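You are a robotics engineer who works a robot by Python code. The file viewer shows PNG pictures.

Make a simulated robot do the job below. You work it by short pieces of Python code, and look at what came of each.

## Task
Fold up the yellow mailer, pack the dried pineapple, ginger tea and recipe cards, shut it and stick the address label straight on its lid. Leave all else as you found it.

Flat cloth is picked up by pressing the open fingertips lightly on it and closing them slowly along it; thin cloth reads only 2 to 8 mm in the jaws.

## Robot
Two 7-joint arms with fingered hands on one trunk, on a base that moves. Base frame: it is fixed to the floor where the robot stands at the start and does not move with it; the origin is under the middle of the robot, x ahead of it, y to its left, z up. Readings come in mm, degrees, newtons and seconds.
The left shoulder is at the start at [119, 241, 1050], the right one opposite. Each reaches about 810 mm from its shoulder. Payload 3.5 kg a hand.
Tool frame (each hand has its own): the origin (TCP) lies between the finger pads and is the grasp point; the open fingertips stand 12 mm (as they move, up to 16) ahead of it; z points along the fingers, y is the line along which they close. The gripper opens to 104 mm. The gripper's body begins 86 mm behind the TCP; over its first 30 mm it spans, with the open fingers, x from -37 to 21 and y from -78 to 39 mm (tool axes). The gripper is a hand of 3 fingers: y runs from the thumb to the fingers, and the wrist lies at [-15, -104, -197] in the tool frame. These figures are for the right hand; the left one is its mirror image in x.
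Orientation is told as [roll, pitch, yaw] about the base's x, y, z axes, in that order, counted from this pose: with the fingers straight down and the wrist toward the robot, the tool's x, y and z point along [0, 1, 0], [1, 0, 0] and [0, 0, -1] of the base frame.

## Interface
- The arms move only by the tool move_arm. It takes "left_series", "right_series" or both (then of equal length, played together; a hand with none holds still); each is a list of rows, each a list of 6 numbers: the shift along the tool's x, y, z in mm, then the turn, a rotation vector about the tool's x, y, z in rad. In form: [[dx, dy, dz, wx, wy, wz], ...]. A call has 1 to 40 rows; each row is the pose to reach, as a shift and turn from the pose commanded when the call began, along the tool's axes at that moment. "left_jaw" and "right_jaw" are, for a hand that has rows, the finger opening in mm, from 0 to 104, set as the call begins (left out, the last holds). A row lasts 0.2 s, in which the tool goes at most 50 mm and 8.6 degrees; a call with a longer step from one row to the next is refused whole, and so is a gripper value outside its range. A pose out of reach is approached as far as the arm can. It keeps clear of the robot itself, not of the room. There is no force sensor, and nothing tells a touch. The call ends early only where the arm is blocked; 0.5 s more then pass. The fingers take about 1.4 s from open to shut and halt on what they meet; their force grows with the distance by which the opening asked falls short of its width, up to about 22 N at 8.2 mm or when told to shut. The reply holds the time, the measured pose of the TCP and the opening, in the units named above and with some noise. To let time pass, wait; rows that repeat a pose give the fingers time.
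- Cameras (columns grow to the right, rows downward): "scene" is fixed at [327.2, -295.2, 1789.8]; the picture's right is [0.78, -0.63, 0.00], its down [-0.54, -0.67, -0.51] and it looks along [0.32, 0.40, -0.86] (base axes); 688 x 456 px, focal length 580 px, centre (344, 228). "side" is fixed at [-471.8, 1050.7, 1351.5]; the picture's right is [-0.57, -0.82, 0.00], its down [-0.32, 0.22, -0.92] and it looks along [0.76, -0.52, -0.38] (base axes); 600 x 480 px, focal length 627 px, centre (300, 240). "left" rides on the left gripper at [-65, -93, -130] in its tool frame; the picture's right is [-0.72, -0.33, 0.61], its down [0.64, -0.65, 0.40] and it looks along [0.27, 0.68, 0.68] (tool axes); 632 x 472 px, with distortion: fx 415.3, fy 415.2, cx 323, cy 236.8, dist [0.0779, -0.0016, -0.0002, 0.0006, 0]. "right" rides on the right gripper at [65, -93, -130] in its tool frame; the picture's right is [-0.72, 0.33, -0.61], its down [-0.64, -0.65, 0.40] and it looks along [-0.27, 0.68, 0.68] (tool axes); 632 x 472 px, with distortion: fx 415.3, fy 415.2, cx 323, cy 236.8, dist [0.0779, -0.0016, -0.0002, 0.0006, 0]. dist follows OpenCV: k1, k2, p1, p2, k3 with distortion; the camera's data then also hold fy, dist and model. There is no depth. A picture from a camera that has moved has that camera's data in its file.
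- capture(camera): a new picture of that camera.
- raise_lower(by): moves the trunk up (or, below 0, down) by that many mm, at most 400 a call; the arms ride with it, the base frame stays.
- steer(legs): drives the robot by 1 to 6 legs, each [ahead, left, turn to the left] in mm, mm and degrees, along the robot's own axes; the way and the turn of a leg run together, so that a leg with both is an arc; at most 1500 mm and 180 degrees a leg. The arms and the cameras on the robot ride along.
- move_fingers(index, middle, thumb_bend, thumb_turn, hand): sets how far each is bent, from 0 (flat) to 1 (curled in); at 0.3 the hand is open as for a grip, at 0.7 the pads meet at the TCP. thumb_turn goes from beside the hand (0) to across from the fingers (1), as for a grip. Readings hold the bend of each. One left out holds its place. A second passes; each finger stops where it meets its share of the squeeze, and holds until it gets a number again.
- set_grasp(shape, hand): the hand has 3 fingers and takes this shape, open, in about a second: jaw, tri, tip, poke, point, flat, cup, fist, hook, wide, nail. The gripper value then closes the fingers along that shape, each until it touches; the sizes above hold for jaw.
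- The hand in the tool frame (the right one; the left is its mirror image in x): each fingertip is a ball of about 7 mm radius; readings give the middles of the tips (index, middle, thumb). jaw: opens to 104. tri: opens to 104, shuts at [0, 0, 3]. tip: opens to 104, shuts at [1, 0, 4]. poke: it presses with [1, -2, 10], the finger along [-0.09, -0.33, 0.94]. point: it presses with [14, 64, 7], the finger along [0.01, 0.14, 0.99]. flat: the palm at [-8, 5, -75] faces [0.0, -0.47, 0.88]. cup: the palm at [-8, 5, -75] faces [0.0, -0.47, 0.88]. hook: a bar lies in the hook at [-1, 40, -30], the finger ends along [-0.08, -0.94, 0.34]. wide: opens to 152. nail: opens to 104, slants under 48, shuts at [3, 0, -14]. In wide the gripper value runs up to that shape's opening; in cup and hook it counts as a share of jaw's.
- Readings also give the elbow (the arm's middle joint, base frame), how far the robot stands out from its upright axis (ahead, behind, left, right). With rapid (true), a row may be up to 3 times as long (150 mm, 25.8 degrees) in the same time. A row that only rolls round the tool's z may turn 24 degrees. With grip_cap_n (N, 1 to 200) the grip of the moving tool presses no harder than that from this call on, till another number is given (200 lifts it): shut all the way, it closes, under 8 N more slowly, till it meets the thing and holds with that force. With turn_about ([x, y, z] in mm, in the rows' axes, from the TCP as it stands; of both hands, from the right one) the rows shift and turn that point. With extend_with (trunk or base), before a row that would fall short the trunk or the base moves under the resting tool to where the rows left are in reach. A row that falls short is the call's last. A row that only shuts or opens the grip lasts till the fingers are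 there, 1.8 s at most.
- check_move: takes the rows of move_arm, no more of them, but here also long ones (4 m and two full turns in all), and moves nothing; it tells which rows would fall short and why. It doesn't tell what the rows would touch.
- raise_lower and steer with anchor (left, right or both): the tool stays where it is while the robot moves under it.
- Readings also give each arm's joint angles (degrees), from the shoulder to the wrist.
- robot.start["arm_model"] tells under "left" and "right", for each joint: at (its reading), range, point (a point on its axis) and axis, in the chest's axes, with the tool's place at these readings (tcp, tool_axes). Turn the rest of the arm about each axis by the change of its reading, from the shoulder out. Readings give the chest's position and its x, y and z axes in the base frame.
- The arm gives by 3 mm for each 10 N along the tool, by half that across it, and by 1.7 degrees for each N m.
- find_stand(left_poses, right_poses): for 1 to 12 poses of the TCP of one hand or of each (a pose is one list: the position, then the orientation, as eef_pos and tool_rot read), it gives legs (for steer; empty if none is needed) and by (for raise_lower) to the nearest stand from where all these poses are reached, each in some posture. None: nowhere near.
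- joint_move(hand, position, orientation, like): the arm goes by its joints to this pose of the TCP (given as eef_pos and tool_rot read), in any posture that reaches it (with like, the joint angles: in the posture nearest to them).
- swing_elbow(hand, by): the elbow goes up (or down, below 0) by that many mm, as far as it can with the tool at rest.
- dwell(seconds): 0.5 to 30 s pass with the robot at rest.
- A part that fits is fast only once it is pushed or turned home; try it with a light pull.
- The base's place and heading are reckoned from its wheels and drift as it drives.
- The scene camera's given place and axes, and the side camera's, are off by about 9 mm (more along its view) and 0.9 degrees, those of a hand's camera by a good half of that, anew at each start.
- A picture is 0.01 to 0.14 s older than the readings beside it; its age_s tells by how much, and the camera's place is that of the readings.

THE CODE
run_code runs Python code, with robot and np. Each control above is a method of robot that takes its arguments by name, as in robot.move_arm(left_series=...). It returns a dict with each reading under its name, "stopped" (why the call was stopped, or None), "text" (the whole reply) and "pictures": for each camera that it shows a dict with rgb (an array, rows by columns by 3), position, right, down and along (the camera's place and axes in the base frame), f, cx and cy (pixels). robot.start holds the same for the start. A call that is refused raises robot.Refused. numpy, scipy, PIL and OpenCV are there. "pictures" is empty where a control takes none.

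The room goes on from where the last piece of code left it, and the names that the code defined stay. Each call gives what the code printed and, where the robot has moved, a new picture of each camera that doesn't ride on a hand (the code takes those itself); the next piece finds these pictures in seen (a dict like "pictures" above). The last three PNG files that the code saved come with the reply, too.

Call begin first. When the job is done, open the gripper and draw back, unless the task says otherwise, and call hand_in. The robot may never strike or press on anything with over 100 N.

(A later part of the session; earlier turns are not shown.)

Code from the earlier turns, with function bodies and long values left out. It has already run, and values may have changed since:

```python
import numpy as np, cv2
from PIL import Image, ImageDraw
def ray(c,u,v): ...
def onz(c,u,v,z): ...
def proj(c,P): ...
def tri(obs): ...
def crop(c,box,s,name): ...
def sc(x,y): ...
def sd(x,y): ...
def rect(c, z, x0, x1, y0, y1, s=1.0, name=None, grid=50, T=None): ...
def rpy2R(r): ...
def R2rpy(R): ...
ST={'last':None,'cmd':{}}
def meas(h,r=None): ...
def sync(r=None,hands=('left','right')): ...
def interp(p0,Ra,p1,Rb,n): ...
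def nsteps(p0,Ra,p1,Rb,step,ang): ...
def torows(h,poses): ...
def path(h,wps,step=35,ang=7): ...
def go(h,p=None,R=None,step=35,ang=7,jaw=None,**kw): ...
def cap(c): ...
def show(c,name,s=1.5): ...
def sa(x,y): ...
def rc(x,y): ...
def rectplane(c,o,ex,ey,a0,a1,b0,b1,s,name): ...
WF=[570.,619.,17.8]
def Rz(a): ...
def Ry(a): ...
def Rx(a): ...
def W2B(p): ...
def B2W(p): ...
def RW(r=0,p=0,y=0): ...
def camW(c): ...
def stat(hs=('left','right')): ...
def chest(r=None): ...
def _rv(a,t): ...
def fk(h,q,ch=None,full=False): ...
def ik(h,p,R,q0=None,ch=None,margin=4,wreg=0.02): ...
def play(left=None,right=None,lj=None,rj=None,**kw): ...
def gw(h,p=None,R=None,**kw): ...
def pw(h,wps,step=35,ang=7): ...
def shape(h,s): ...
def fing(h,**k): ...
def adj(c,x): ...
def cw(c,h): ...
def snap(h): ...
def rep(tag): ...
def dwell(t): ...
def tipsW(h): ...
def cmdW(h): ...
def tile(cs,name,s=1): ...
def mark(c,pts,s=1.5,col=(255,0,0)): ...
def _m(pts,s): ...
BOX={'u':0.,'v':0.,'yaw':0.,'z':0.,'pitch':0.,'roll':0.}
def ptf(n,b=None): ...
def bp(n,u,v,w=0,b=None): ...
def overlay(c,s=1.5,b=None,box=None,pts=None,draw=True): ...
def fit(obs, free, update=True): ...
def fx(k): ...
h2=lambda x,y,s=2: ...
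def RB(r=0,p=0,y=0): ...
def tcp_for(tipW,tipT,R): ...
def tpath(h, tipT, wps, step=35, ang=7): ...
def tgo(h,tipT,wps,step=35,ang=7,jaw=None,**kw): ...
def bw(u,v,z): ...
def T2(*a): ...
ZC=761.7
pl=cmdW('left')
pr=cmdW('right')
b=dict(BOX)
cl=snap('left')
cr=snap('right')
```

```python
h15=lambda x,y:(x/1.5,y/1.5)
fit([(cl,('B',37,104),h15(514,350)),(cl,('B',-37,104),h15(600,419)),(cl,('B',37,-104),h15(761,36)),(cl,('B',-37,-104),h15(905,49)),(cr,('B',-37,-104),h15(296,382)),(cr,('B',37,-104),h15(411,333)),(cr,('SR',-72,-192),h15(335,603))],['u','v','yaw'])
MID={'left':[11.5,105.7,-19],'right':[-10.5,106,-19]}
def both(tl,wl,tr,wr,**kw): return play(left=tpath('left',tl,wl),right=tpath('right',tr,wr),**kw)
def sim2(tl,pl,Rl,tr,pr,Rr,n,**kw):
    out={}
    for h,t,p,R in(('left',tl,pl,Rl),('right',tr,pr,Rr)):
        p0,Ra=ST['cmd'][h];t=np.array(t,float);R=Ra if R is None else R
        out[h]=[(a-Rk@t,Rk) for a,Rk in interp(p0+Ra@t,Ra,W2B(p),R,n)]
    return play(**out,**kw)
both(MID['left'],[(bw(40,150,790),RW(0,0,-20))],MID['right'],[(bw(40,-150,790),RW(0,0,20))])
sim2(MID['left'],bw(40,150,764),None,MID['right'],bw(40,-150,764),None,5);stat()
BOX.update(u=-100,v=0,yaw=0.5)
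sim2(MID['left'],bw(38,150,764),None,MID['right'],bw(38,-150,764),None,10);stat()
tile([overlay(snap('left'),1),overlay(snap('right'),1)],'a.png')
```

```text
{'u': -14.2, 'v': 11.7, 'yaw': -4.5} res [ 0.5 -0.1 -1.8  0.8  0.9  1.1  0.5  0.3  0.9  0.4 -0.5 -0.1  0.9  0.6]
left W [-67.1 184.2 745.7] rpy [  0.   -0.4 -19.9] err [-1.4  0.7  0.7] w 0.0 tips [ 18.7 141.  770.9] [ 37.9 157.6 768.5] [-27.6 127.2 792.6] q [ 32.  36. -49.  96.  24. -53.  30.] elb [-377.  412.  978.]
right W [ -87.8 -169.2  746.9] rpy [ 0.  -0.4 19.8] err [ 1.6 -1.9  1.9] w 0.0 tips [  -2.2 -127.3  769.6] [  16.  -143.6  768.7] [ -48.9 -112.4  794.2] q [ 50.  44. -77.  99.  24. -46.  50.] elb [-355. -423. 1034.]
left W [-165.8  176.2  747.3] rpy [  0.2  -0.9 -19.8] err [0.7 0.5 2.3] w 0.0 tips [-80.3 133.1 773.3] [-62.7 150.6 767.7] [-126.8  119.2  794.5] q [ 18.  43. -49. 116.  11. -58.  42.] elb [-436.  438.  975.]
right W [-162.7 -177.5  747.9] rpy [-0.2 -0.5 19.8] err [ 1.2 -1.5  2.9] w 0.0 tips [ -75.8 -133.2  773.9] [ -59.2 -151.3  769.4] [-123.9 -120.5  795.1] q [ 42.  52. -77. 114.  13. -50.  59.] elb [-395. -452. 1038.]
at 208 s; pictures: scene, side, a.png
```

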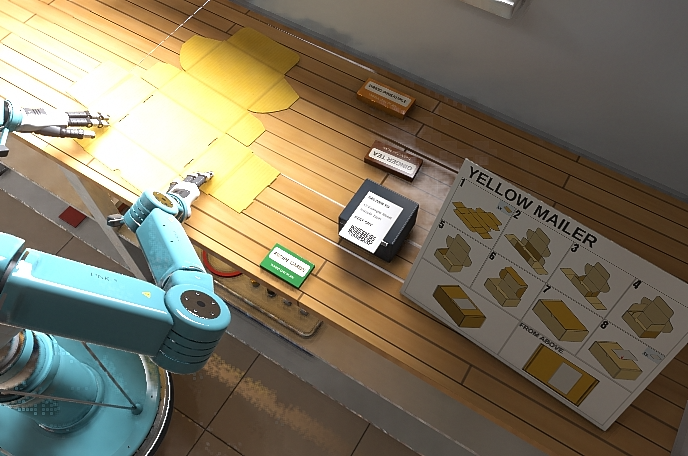

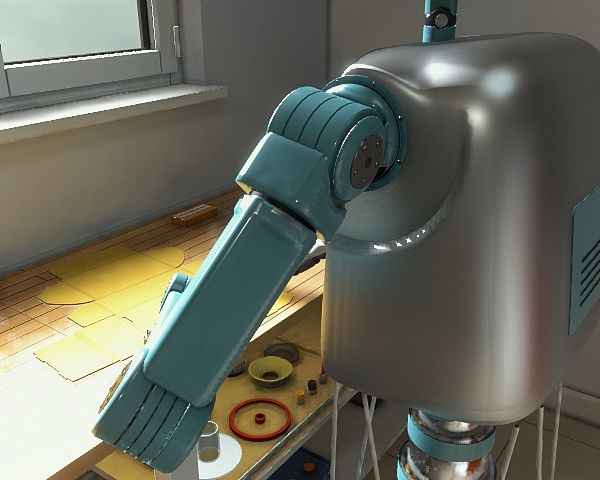

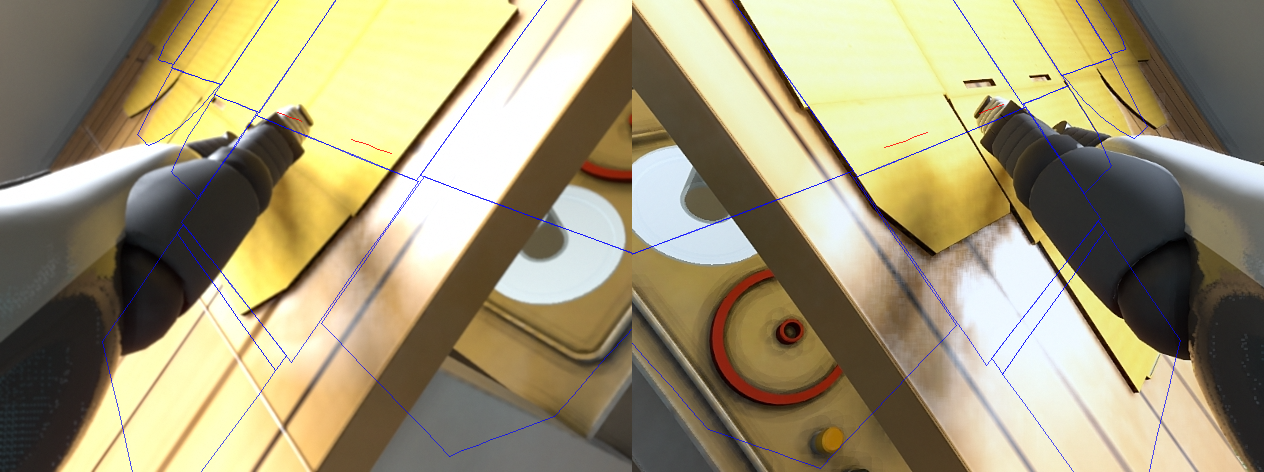

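```python
BOX.update(u=-14.2,v=11.7,yaw=-4.5)
play(right=pw('right',[(cmdW('right')+[0,0,90],None,20)]),left=pw('left',[(cmdW('left')+[0,0,90],None,20)]))
shape('left','jaw');shape('right','jaw');dwell(1.5)
FT={'left':[2.5,36.5,4.2],'right':[-2.5,36.5,4.2]}
play(left=tpath('left',FT['left'],[(bw(86,235,810),RB(0,10,0))]),right=tpath('right',FT['right'],[(bw(86,-235,810),RB(0,10,0))]),lj=60,rj=60)
sim2(FT['left'],bw(86,235,775),None,FT['right'],bw(86,-235,775),None,3)
sim2(FT['left'],bw(86,235,767),None,FT['right'],bw(86,-235,767),None,3);stat()
sim2(FT['left'],bw(70,235,767),None,FT['right'],bw(70,-235,767),None,4)
BOX.update(u=-45,v=11,yaw=-2.5)
sim2(FT['left'],bw(70,235,767),RB(0,10,0),FT['right'],bw(70,-235,767),RB(0,10,0),6);stat()
tile([overlay(snap('left'),1),overlay(snap('right'),1)],'a.png')
```

```text
left W [ 54.1 240.  778.7] rpy [ 0.3  9.8 -4.5] err [-0.6  0.5  1.2] w 59.2 tips [ 88.3 231.2 769.2] [ 90.9 249.1 768.2] [ 15.7 243.2 782.3] q [ 54.  22. -44.  58.  35. -62.  19.] elb [-277.  344. 1022.]
right W [  19.7 -224.7  777.1] rpy [ 0.2 10.  -4.6] err [ 1.5 -0.6 -0.4] w 60.1 tips [  56.  -222.1  766.5] [  54.8 -238.6  766.7] [ -18.  -222.3  780.5] q [ 62.  31. -70.  69.  43. -59.  46.] elb [-291. -364. 1056.]
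left W [  0.4 241.4 777.7] rpy [-0.1  9.6 -2.6] err [ 0.5 -0.3  0.2] w 59.4 tips [ 34.5 234.5 767.6] [ 36.9 251.7 767.2] [-38.1 243.4 781.2] q [ 45.  30. -44.  79.  32. -68.  30.] elb [-319.  385. 1002.]
right W [ -19.9 -225.   778.7] rpy [-0.2  9.8 -2.8] err [ 0.5 -2.2  1.2] w 60.6 tips [  16.3 -219.9  768.7] [  15.6 -237.8  768.5] [ -57.7 -223.8  782. ] q [ 58.  37. -70.  82.  40. -62.  50.] elb [-310. -395. 1050.]
at 220 s; pictures: scene, side, a.png
```

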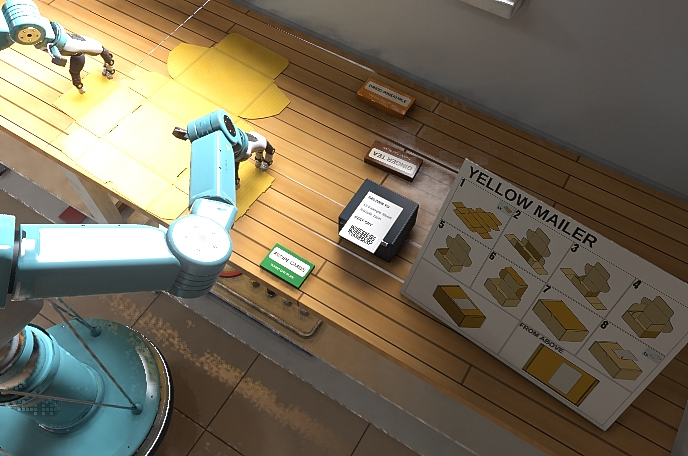

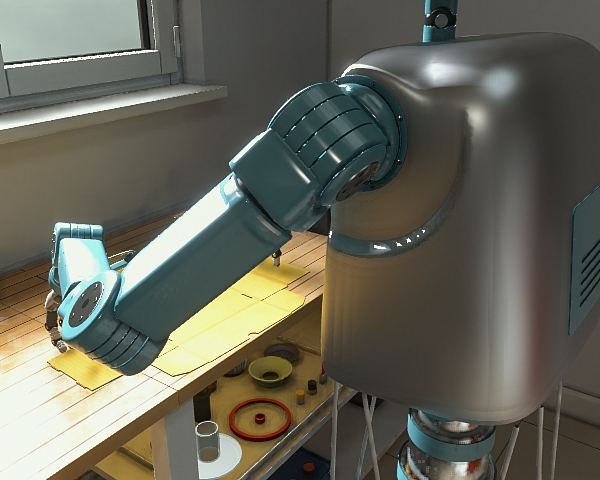

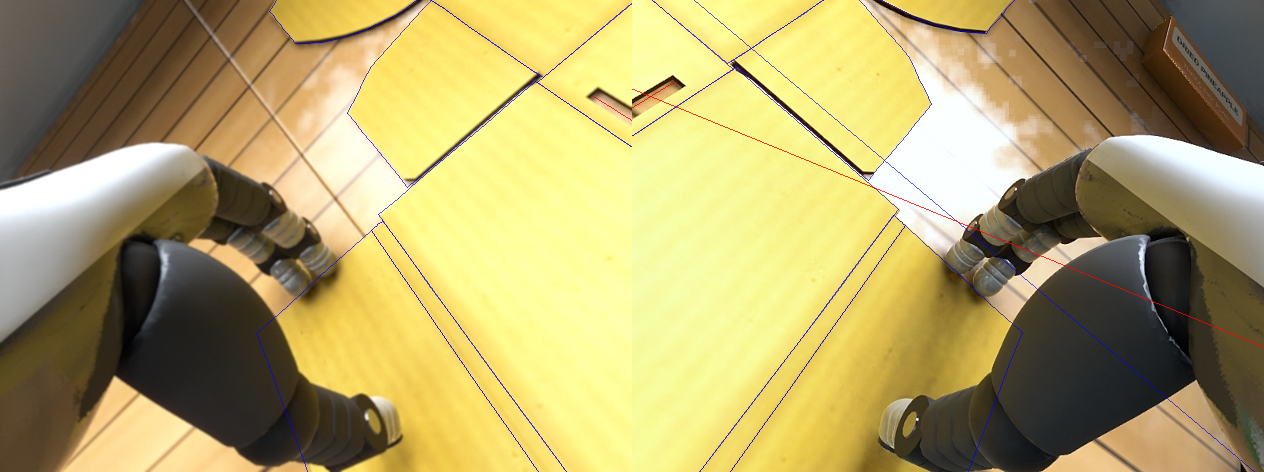

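```python
BOX.update(u=-120,v=8,yaw=0.5)
sim2(FT['left'],bw(70,235,767),RB(0,10,0),FT['right'],bw(70,-235,767),RB(0,10,0),9)
sim2(FT['left'],bw(78,235,770),None,FT['right'],bw(78,-235,770),None,2)
sim2(FT['left'],bw(78,235,850),None,FT['right'],bw(78,-235,850),None,3)
shape('right','nail');dwell(0.5);gw('right',jaw=40);dwell(0.5);fing('right',index=0.05,middle=0.05);dwell(3.5)
play(left=pw('left',[(bw(30,55,830),RB(0,0,-65))]),lj=50)
gw('left',bw(30,55,780),step=15);gw('left',bw(30,55,771.5),step=4)
TH=list(ST['last']['right_fingertips'][2]);print(ST['last']['right_fingertips'])
tgo('right',TH,[(bw(-185,-50,840),RB(0,-20,0))]);stat()
cr=snap('right');overlay(cr,1.5).save('a.png')
```

```text
[[11.3, 91.1, -18.0], [-10.1, 100.4, -12.7], [1.3, -29.2, -14.6]]
NOTE right hand out of reach, approached as far as the arm can row 7 (row 7: the arm would meet the robot's body; short by 20.0 mm and 2.0 degrees)
STOPPED None
left W [-91.1  62.7 774. ] rpy [  0.    0.1 -64.6] err [-0.7 -0.6  2.5] w 51.1 tips [-81.8  30.9 770. ] [-67.7  38.9 771.4] [-104.8   92.4  771.2] q [ 44.  26. -56.  88.  55. -56. -20.] elb [-320.  361.  989.]
right W [-231.3  -80.9  842.1] rpy [  0.1 -14.3   0.4] err [0. 0. 0.] w 104.7 tips [-147.6  -69.1  882.1] [-137.1  -90.4  879.2] [-263.2  -79.9  849. ] q [  41.   34.  -90.  136.  -18. -100.   85.] elb [-370. -377.  983.]
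at 239 s; pictures: scene, side, a.png
```

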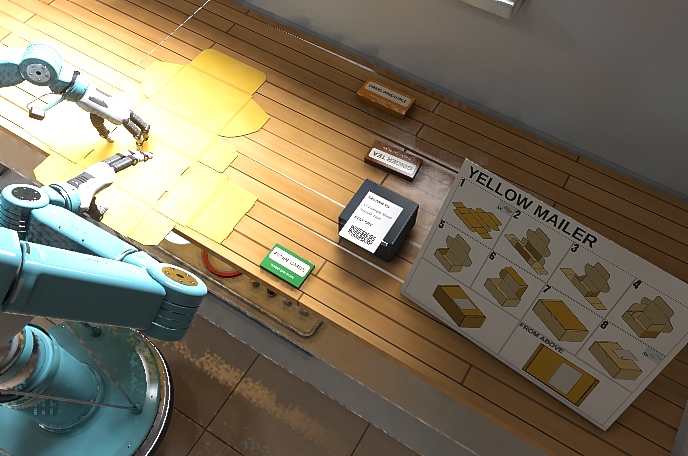

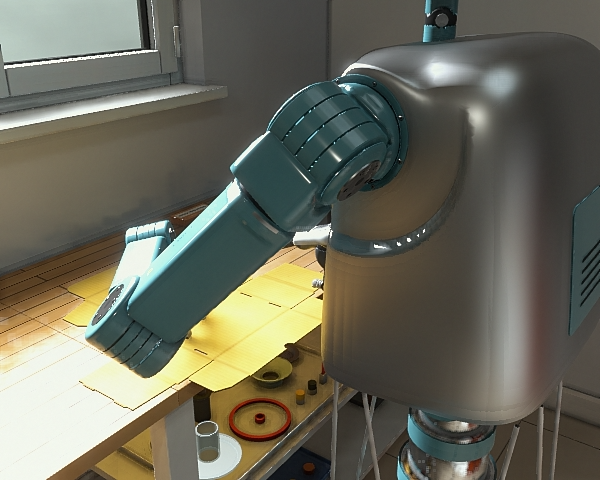

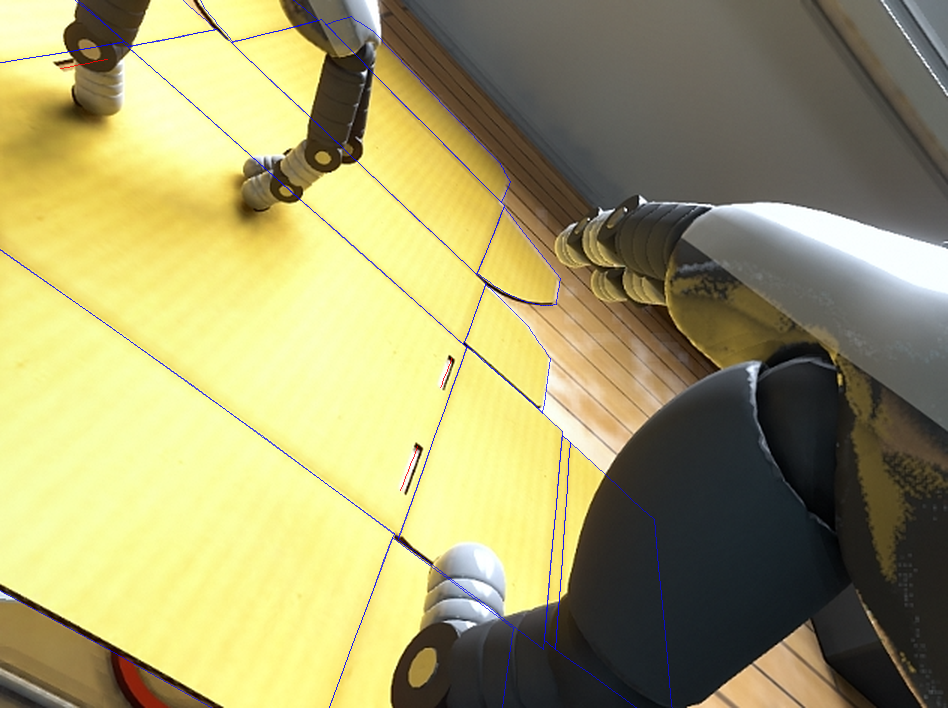

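```python
gw('left',bw(30,55,810),step=15)
r=robot.steer(legs=[[-100,0,0]]);sync(r);print(B2W(r['robot x, y, heading']),r['robot x, y, heading'])
gw('left',bw(30,55,810),RB(0,0,-65));gw('left',bw(30,55,780),step=15);gw('left',bw(30,55,771.5),step=4)
tgo('right',TH,[(bw(-175,-60,840),RB(0,-20,0))]);stat()
tgo('right',TH,[(bw(-175,-60,742),None,20)]);stat(['right'])
cr=snap('right');overlay(cr,1.5).save('a.png')
```

```text
[-673.8   19.9   17.3] [-77.2, 410.8, 17.3]
left W [-90.9  61.9 774. ] rpy [ -0.1   0.  -64.6] err [-0.4 -1.4  2.5] w 50.0 tips [-81.7  30.  769.7] [-67.4  38.1 771.5] [-104.7   90.7  771.3] q [ 56.  12. -52.  54.  67. -55. -41.] elb [-364.  289. 1019.]
right W [-263.8  -53.9  837.7] rpy [ -0.3 -20.    0.4] err [-1.7  0.6  1.4] w 104.7 tips [-184.4  -42.   885.7] [-173.7  -63.3  884. ] [-296.2  -52.7  841.4] q [ 44.  29. -87. 124. -18. -93.  85.] elb [-444. -347.  983.]
right W [-262.9  -53.5  739.4] rpy [ -0.2 -20.    0.4] err [-0.9  1.1  1.1] w 104.7 tips [-183.5  -41.5  787.4] [-172.8  -62.9  785.7] [-295.3  -52.3  743.1] q [ 39.  26. -92. 106. -27. -80.  96.] elb [-465. -336.  966.]
at 247 s; pictures: scene, side, a.png
```

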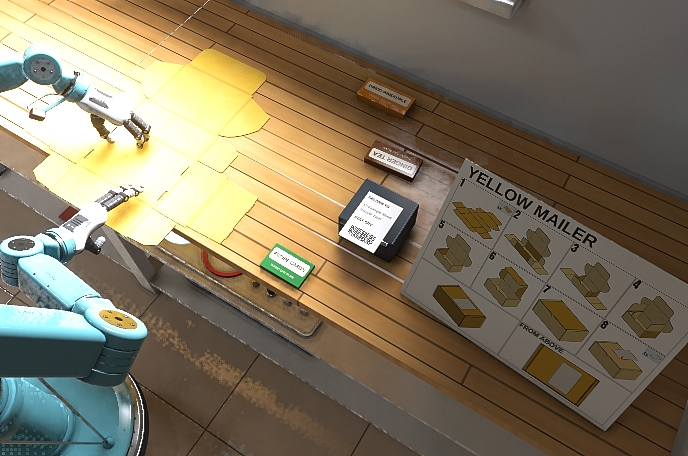

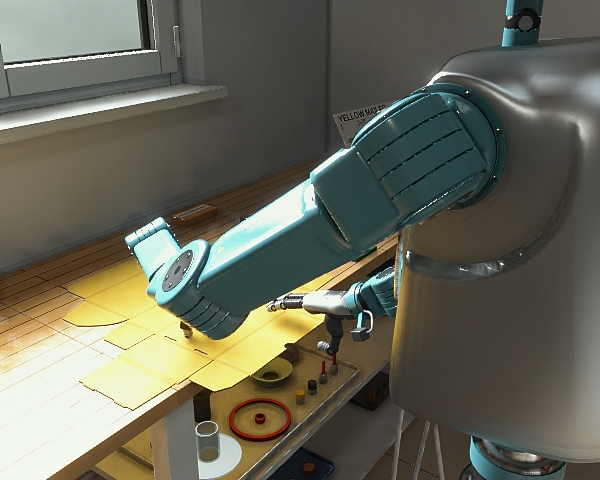

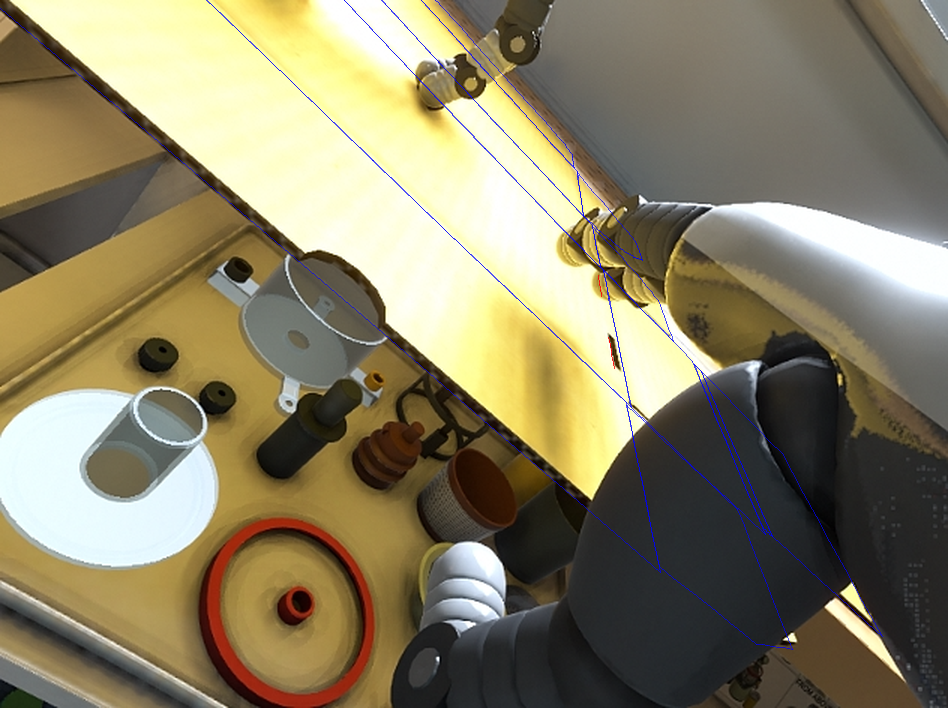

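```python
def fpt(a,r=66,off=9.5,v=-60):
    a=np.radians(a);return bw(-71-r*np.cos(a)-off*np.sin(a),v,ZC+r*np.sin(a)-off*np.cos(a))
wp=[(bw(-138,-60,745),None,12)]+[(fpt(a),RB(0,-20+a*20/90,0),8) for a in range(0,91,10)]
tgo('right',TH,wp);stat()
BOX['F']=90
c1=snap('left');c2=snap('right')
tgo('right',TH,[(fpt(a,70),None,10) for a in (80,70,60,50,40,30)]);dwell(1)
c3=snap('left');c4=snap('right')
tile([overlay(c,1) for c in(c1,c2,c3,c4)],'a.png')
```

```text
left W [-89.   59.6 777.1] rpy [ -0.   -0.3 -64.7] err [ 1.5 -3.6  5.6] w 50.2 tips [-79.9  27.7 773. ] [-64.9  34.6 773.2] [-101.9   89.1  773.4] q [ 56.  12. -52.  54.  67. -54. -41.] elb [-364.  292. 1024.]
right W [-172.2  -54.4  814.5] rpy [ 0.1 -0.5  0.4] err [-1.5 -0.7  1.4] w 106.9 tips [-81.4 -42.5 833.3] [-71.9 -63.8 828.1] [-203.8  -54.5  827.8] q [ 57.  24. -77. 100.  18. -79.  73.] elb [-393. -324. 1023.]
at 256 s; pictures: scene, side, a.png
```

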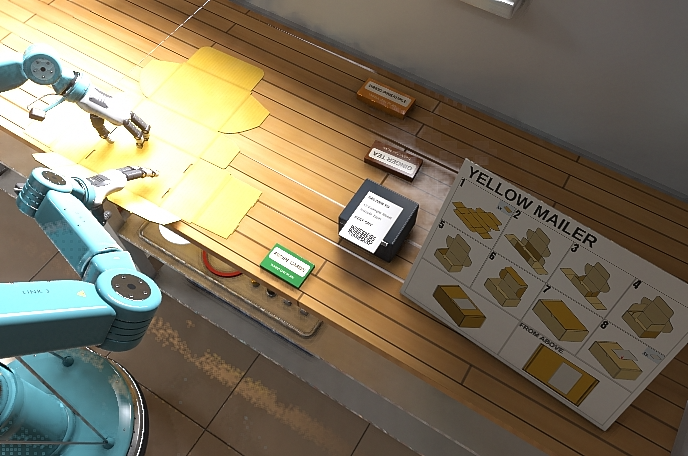

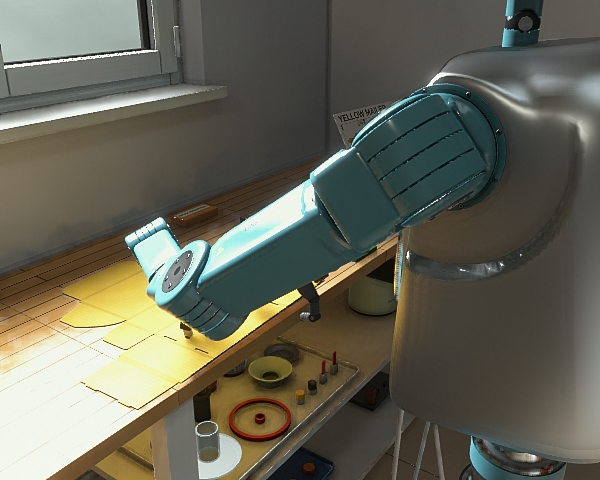

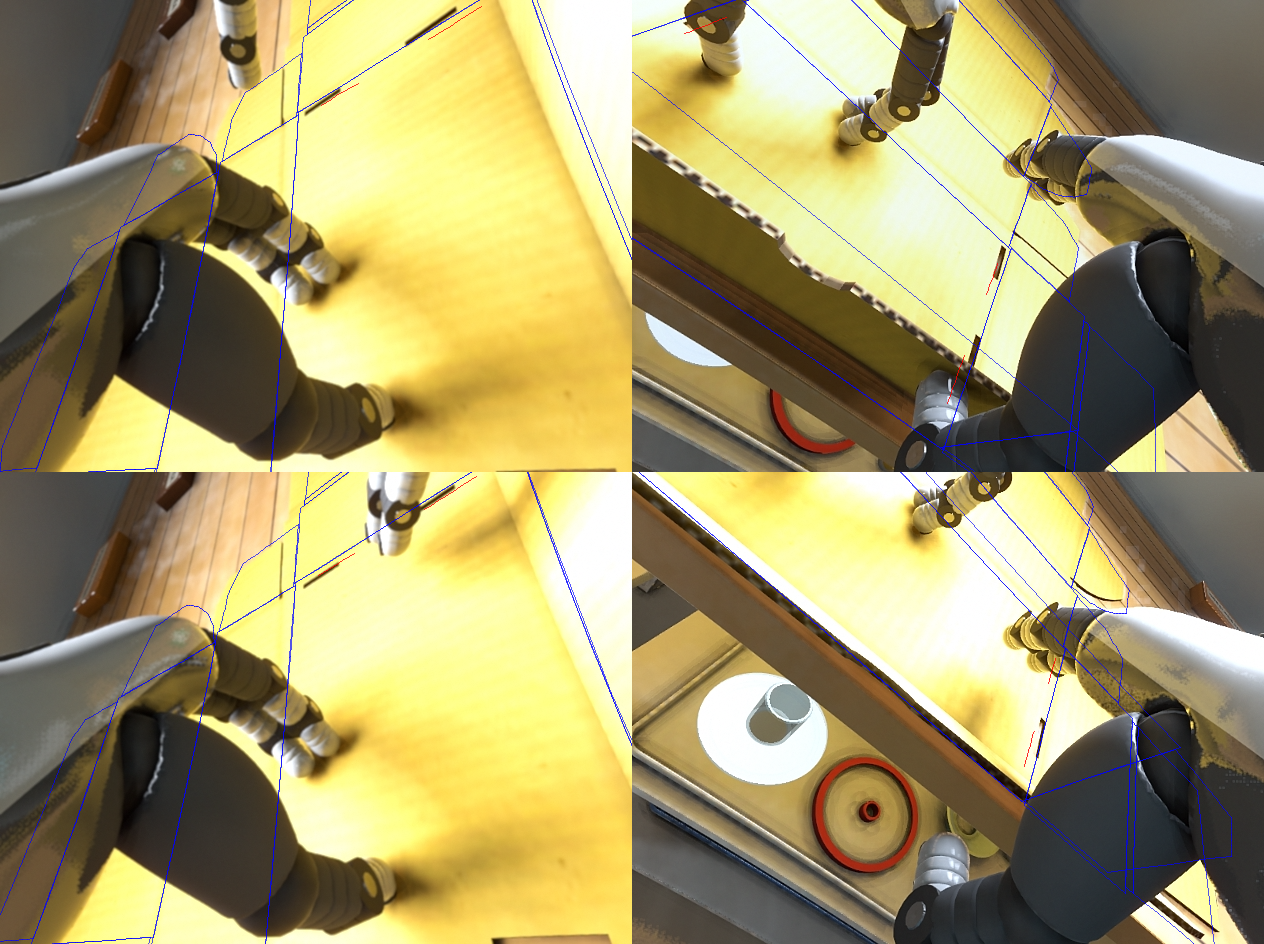

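```python
stat()
tgo('right',TH,[(bw(-160,-60,880),None,15),(bw(-150,-230,900),RB(0,0,35))])
cr=snap('right');BOX['F']=55;BOX['u']=-112;overlay(cr,2).save('a.png');stat()
```

```text
left W [-90.7  61.7 773.6] rpy [ -0.2  -0.3 -64.6] err [-0.3 -1.6  2.1] w 50.6 tips [-81.6  29.8 769.5] [-67.3  37.5 770.1] [-105.1   91.6  770.4] q [ 56.  12. -52.  54.  67. -54. -41.] elb [-368.  292. 1018.]
right W [-227.4  -54.6  774.9] rpy [-0.1  0.   0.4] err [-0.8 -0.4  1. ] w 103.9 tips [-136.4  -42.6  792.9] [-127.   -64.   787.6] [-254.6  -54.1  790.3] q [ 50.  26. -81. 106.  10. -80.  79.] elb [-418. -333.  998.]
left W [-90.8  61.3 773.8] rpy [ -0.1  -0.2 -64.6] err [-0.3 -2.   2.3] w 50.6 tips [-81.6  29.4 769.6] [-67.3  37.1 770.3] [-105.1   91.2  770.7] q [ 56.  12. -53.  54.  67. -54. -41.] elb [-364.  293. 1021.]
right W [-245.1 -208.1  887.4] rpy [-0.2 -0.3 35.5] err [-1.6 -0.7  2. ] w 103.3 tips [-177.6 -146.   905.8] [-157.6 -158.   900.7] [-267.7 -223.3  902.7] q [ 61.  67. -73. 125.  52. -50.  28.] elb [-499. -493. 1123.]
at 259 s; pictures: scene, side, a.png
```

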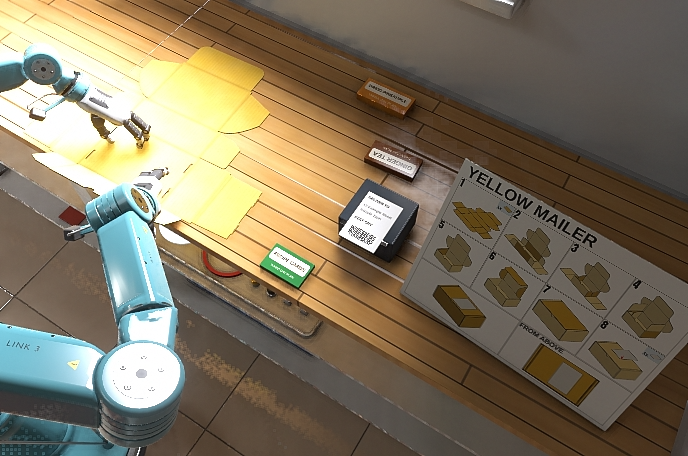

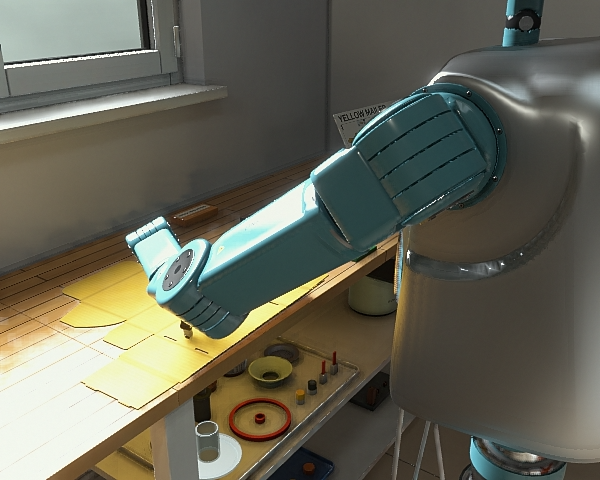

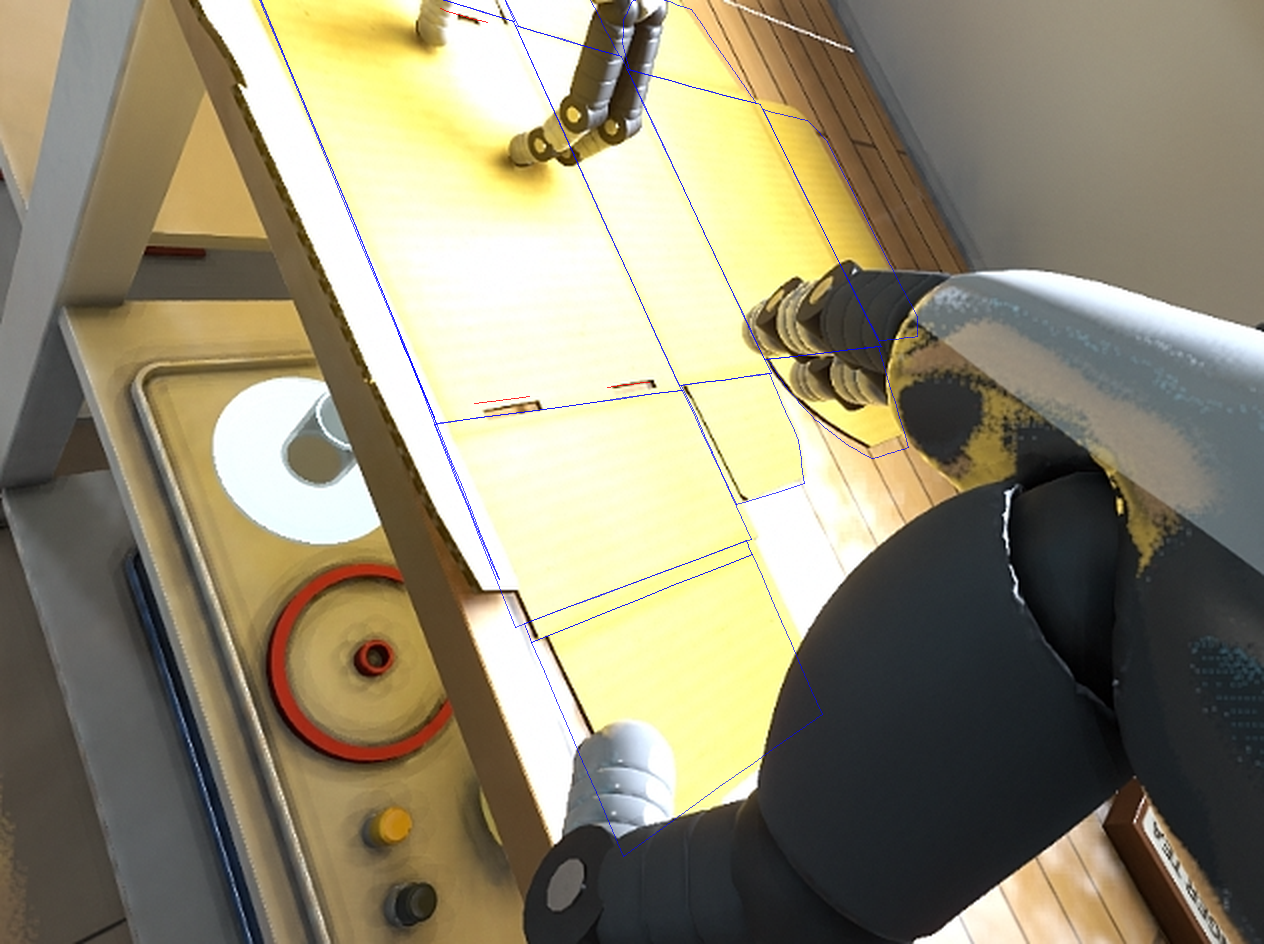

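```python
fit([(cr,('B',-37,-104),h2(512,407)),(cr,('B',51,-104),h2(654,384)),(cr,('SR',-72,-192),h2(537,638)),(cr,('K',72,-108),h2(685,386)),(cr,('B',51,104),h2(478,21)),(cr,('F',-152,-108),h2(368,381)),(cr,('F',-152,-11),h2(239,87))],['u','v','yaw','F'])
overlay(cr,1.5).save('a.png')
print(ST['last']['left_fingertips'],ST['last']['left_bend'])
```

```text
{'u': -113.3, 'v': 4.1, 'yaw': 3.2, 'F': 44.3} res [ 1.5  1.9  0.4 -0.1  1.2  0.5  0.2 -0.2  0.2  0.8  1.1 -0.6 -2.4 -2.1]
[[-5.4, 32.7, 4.3], [10.8, 31.9, 3.6], [-0.1, -33.2, 3.0]] [0.51, 0.51, 0.5, 1.0]
at 259 s; pictures: a.png
```

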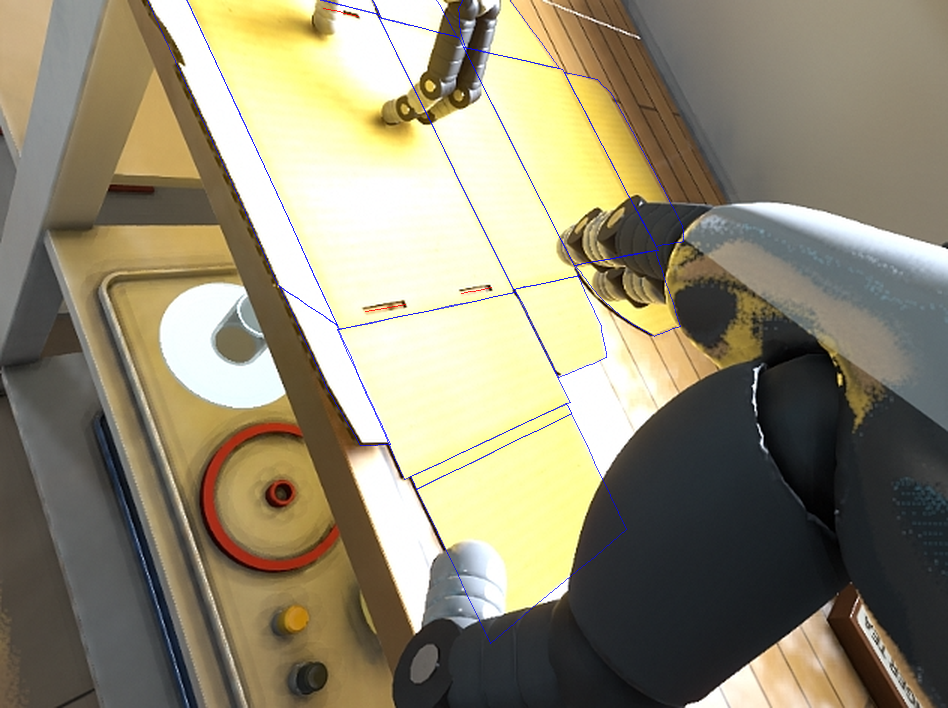

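```python
gw('left',cmdW('left')+[0,0,60],step=15)
shape('left','flat')
play(left=pw('left',[([-150,150,900],RW(0,0,-50)),([-170,110,930],RW(-30,0,-50))]),right=pw('right',[([-200,-150,930],RW(0,0,20)),([-120,-100,880],RW(0,0,10))]))
def sideview(c,x=5,s=2.2):
    p,R=meas('right');o=B2W(p);Rw=Rz(-WF[2])@R
    W=int(260*s);H=int(240*s);uu,vv=np.meshgrid(np.arange(W),np.arange(H))
    Pw=o+x*Rw[:,0]+np.outer(120-uu.ravel()/s,Rw[:,1])+np.outer(-210+vv.ravel()/s,Rw[:,2])
    q=proj(c,Pw).astype(np.float32);im=Image.fromarray(cv2.remap(c['rgb'],q[:,0].reshape(H,W),q[:,1].reshape(H,W),cv2.INTER_CUBIC));d=ImageDraw.Draw(im,'RGBA')
    for y in range(-140,121,20): d.line([((120-y)*s,0),((120-y)*s,H)],fill=(0,0,255,70));d.text(((120-y)*s,0),str(y),fill=(255,0,0))
    for z in range(-200,31,20): d.line([(0,(z+210)*s),(W,(z+210)*s)],fill=(0,0,255,70));d.text((0,(z+210)*s),str(z),fill=(255,0,0))
    return im
ims=[]
shape('right','jaw');dwell(1.5);c0=snap('left');ims.append(sideview(c0,12,2.5))
gw('right',jaw=0);dwell(.5);ims.append(sideview(snap('left'),12,2.5));gw('right',jaw=104)
shape('right','point');dwell(1.5);ims.append(sideview(snap('left'),15,2.5));print(ST['last']['right_fingertips'])
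shape('right','poke');dwell(1.5);ims.append(sideview(snap('left'),12,2.5));print(ST['last']['right_fingertips'])
tile(ims,'a.png');show(c0,'b.png');stat()
```

```text
[[12.6, 60.2, 2.0], [-10.0, -6.8, -57.4], [17.7, 30.1, -27.5]]
[[0.1, 10.6, 6.2], [-8.9, -3.9, -46.5], [35.4, 40.7, -30.6]]
left W [-170.6  110.1  928.8] rpy [-29.9   0.  -50.1] err [-0.6  0.1 -1.2] w 0.0 tips [-107.8   37.   955.2] [-88.8  39.4 940.5] [-143.7   59.7  989.4] q [ 53.  31. -40.  86.  85. -75.  -6.] elb [-393.  391. 1034.]
right W [-121.4  -99.8  881.6] rpy [0.1 0.1 9.8] err [-1.4  0.2  1.6] w 0.0 tips [-111.   -97.9  875.4] [-123.6 -109.3  928.1] [-87.2 -58.  912.2] q [ 67.  32. -74.  99.  35. -71.  56.] elb [-378. -365. 1075.]
at 278 s; pictures: scene, side, a.png, b.png
```

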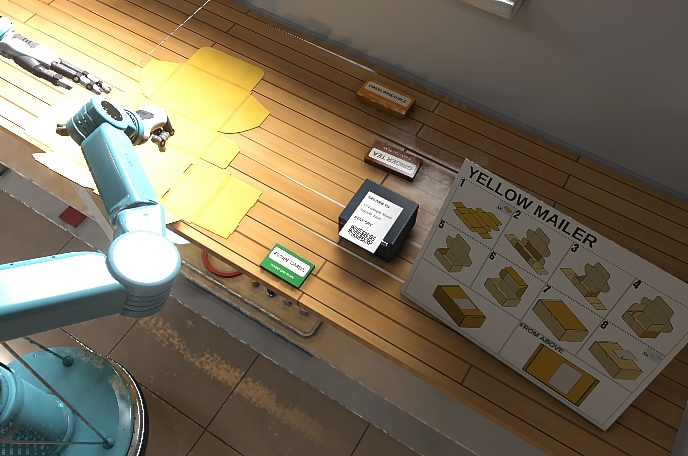

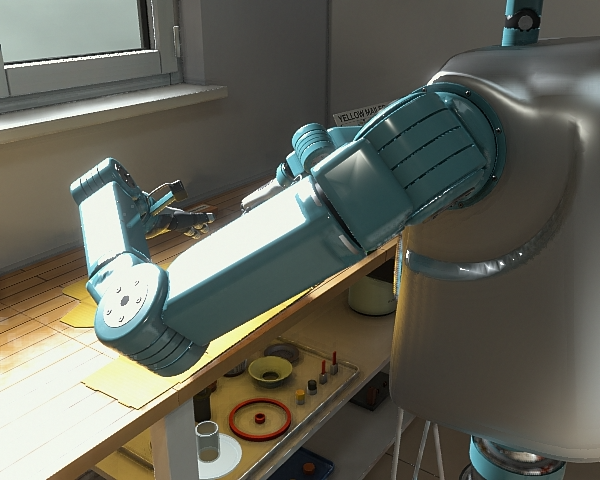

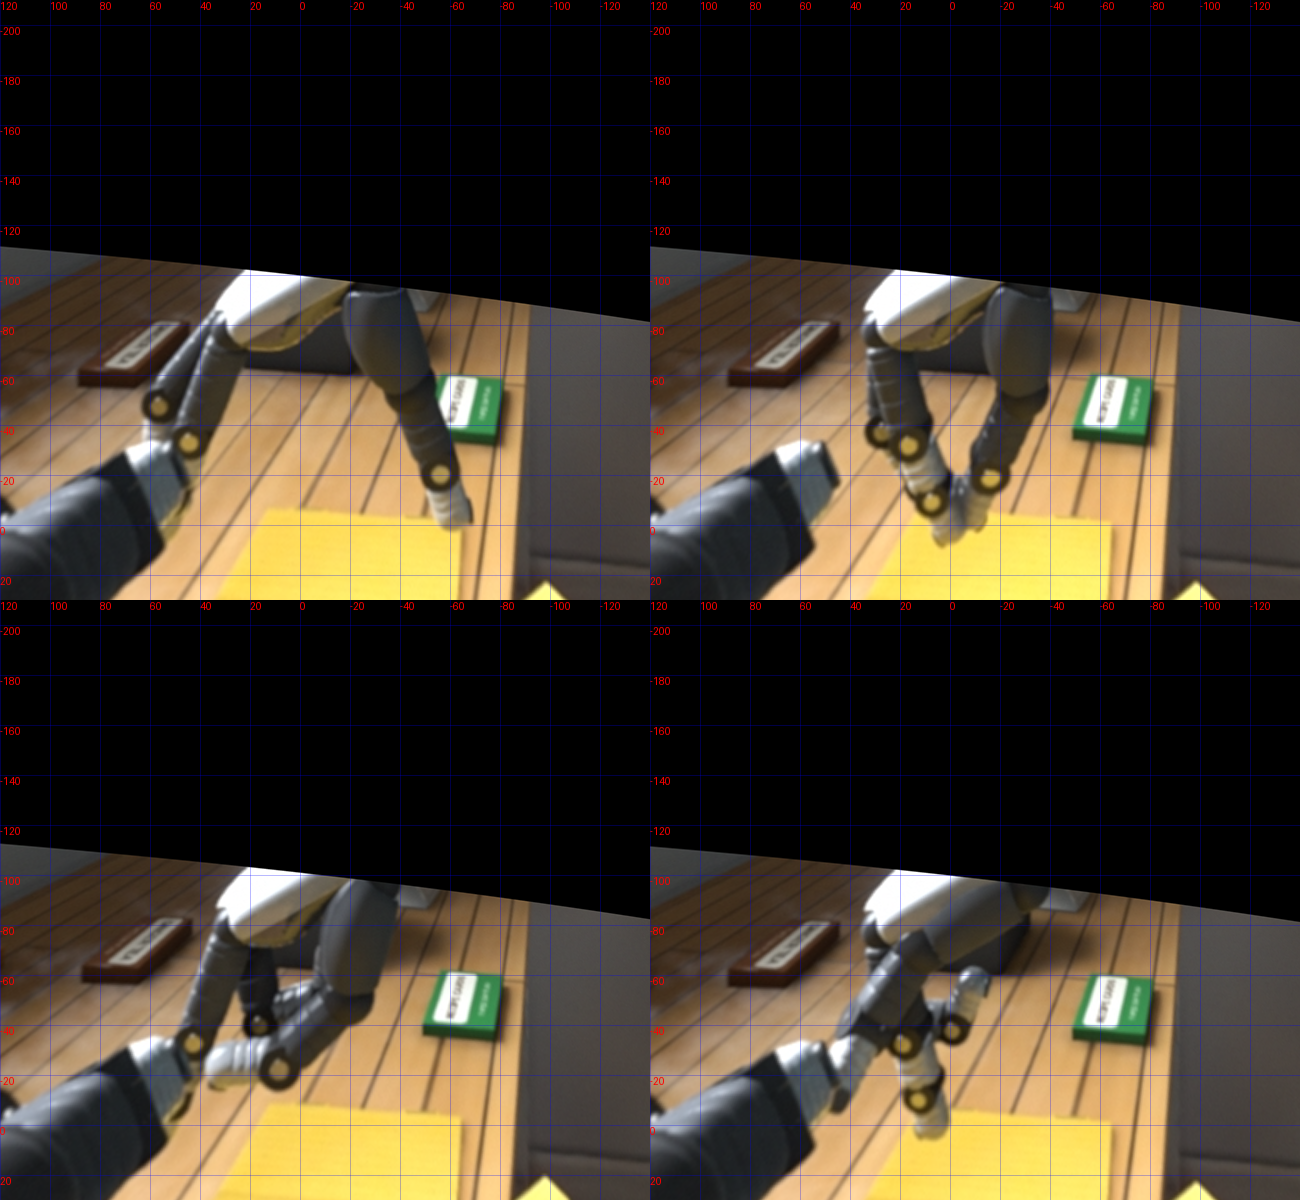

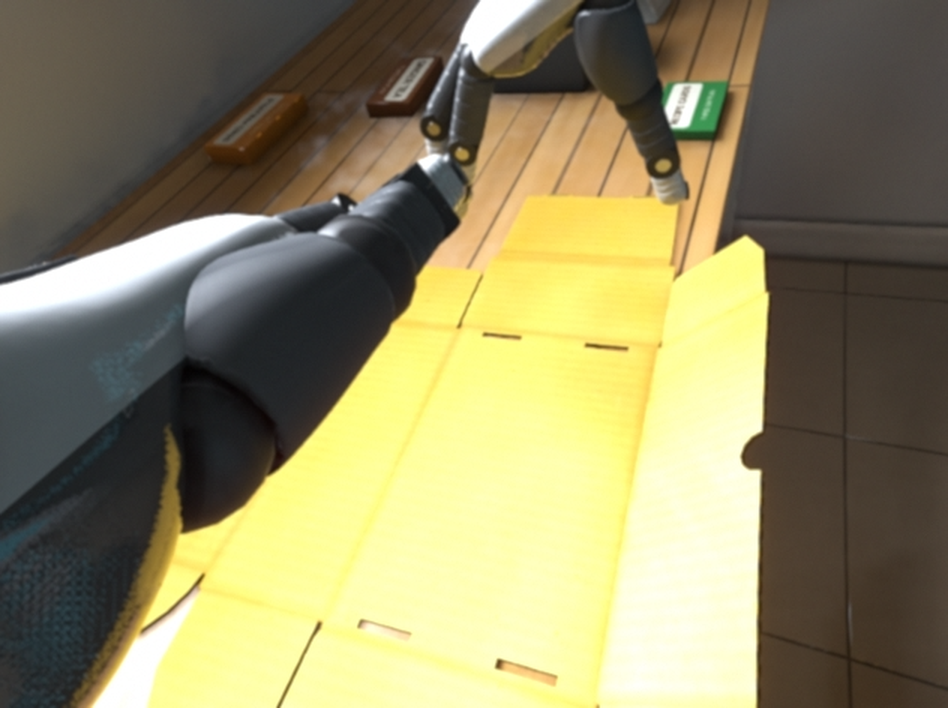

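```python
PK={'right':[1.5,0.5,3],'left':[-1.5,0.5,3]}
shape('left','jaw')
play(right=tpath('right',PK['right'],[(bw(-150,-60,880),RB(0,-20,10))]))
play(left=pw('left',[(bw(42,50,900),RB(0,0,-80))]),lj=90);dwell(1)
gw('left',bw(42,45,785),step=20);gw('left',bw(42,45,770),step=4);stat()
def fpk(a,v=-40):
    r=np.radians(a)
    if a<90: return bw(-71-81*np.cos(r)-9,v,ZC+81*np.sin(r)-16)
    return fpt(a,66,8.5,v)
tgo('right',PK['right'],[(fpk(35),RB(0,-20,0),20)]+[(fpk(a),RB(0,-20+max(0,a-90)*0.4,0),8) for a in list(range(45,121,10))+[122]]);stat();print(ST['last']['right_fingertips'])
BOX['F']=122;c1=snap('right');c2=snap('left');o=[overlay(c1,1),overlay(c2,1)]
tgo('right',PK['right'],[(fpt(a,70,9,-40),None,10) for a in (110,100,90,80,70,60)]+[(bw(-130,-60,880),None,20),(bw(-140,-190,900),RB(0,0,35))])
cr=snap('right');BOX['F']=85;tile(o,'a.png');overlay(cr,1.5).save('b.png')
```

```text
left W [-74.4  49.4 773.6] rpy [  0.2  -0.9 -76.8] err [-0.5 -2.   3.6] w 87.7 tips [-68.1  -2.8 770.3] [-53.1   3.3 771.6] [-86.1 100.5 769.7] q [ 64.   1. -48.  27.  76. -59. -71.] elb [-337.  233. 1055.]
right W [-262.6  -65.6  884. ] rpy [  0.2 -19.9  13. ] err [-1.7  0.3  1.4] w 0.0 tips [-252.   -62.7  881.6] [-279.5  -78.8  926.4] [-244.1  -24.4  925.8] q [ 50.  39. -84. 134.  -9. -82.  77.] elb [-444. -396. 1020.]
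left W [-74.   49.  774.5] rpy [  0.3  -0.5 -76.9] err [-0.1 -2.4  4.5] w 90.9 tips [-69.    1.  769.8] [-50.9  -0.3 771. ] [-85.2  97.8 770.4] q [ 65.   0. -48.  26.  76. -59. -71.] elb [-340.  232. 1058.]
right W [-155.8  -39.9  828.2] rpy [ 0.3 -7.3  3. ] err [-0.7 -0.1  3.1] w 0.0 tips [-161.9  -36.1  827.1] [-165.1  -49.5  873.8] [-123.8   -1.2  863.7] q [ 55.  22. -76. 101.  10. -77.  72.] elb [-396. -319. 1013.]
[[4.1, -6.0, 0.4], [-8.9, -3.9, -46.5], [37.1, 38.2, -30.7]]
at 296 s; pictures: scene, side, a.png, b.png
```

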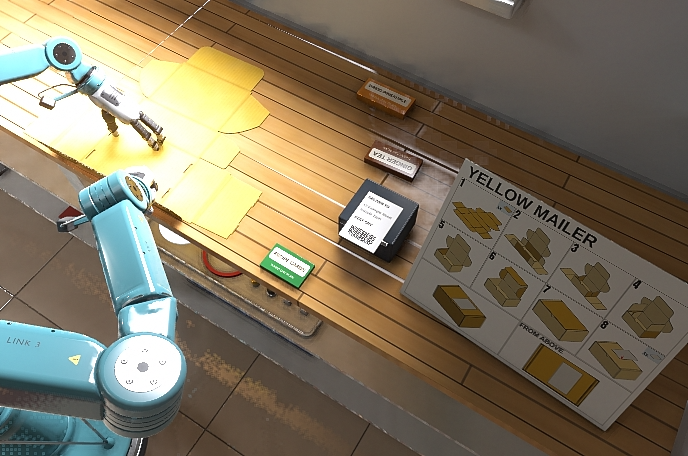

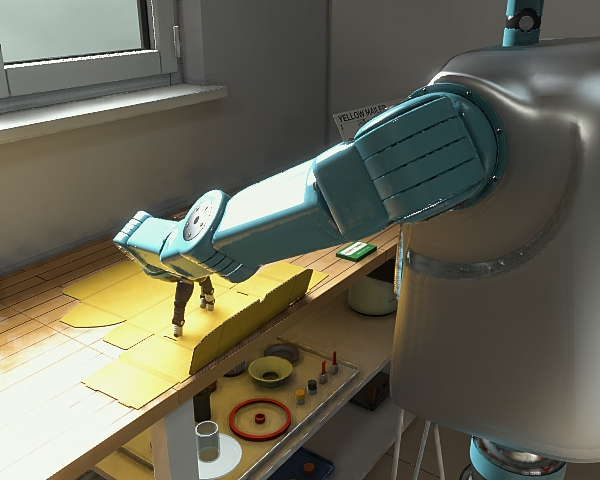

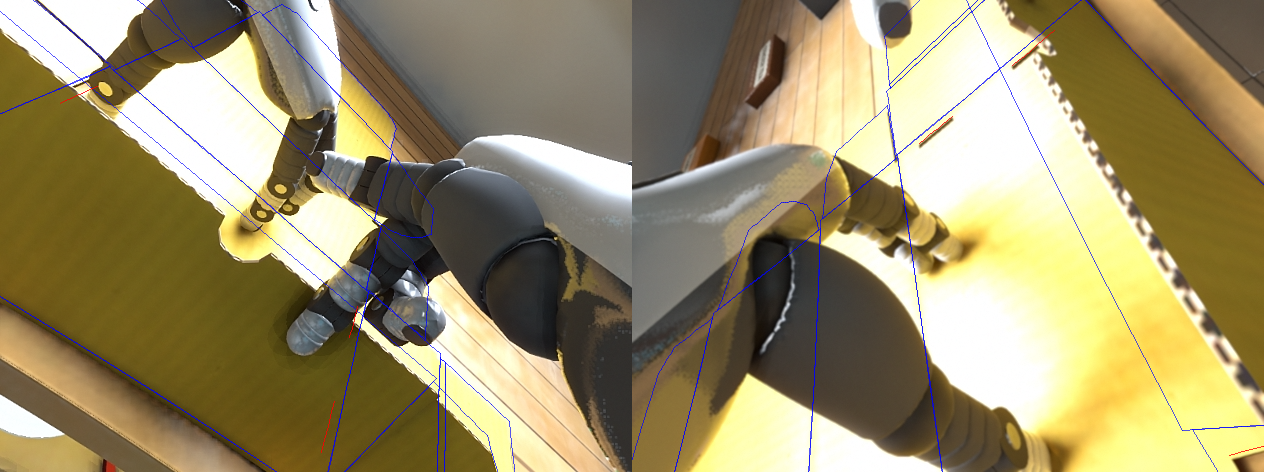

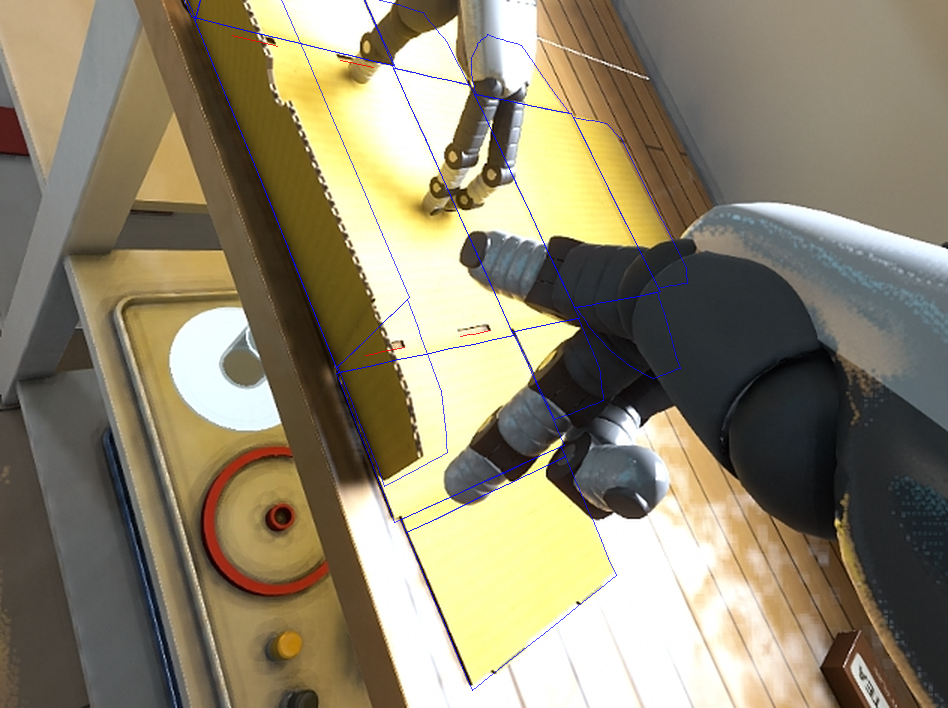

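```python
fit([(cr,('B',-23,-104),h15(403,344)),(cr,('B',37,-104),h15(474,329)),(cr,('IR',-65,-277.5),h15(470,684)),(cr,('K',72,-108),h15(513,331)),(cr,('B',-23,104),h15(274,42)),(cr,('F',-152,-11),h15(290,102)),(cr,('FR',-134,-174),h15(421,456))],['u','v','yaw','F'])
fit([(c1,('F',-152,11),(223,210)),(c1,('F',-152,-11),(273,254)),(c2,('F',-152,11),(1040-632,60))],['F'],False)
```

```text
{'u': -113.7, 'v': 6.6, 'yaw': 3.3, 'F': 73.7} res [ 0.  -0.2  0.3  0.7  0.6  0.9 -0.8 -1.7  0.7  0.3 -0.1 -1.8  0.4  0.8]
{'F': 114.3} res [  5.4   3.    1.3  -2.9 -10.4  -7.2]
at 296 s; pictures: none, as the robot has not moved
```

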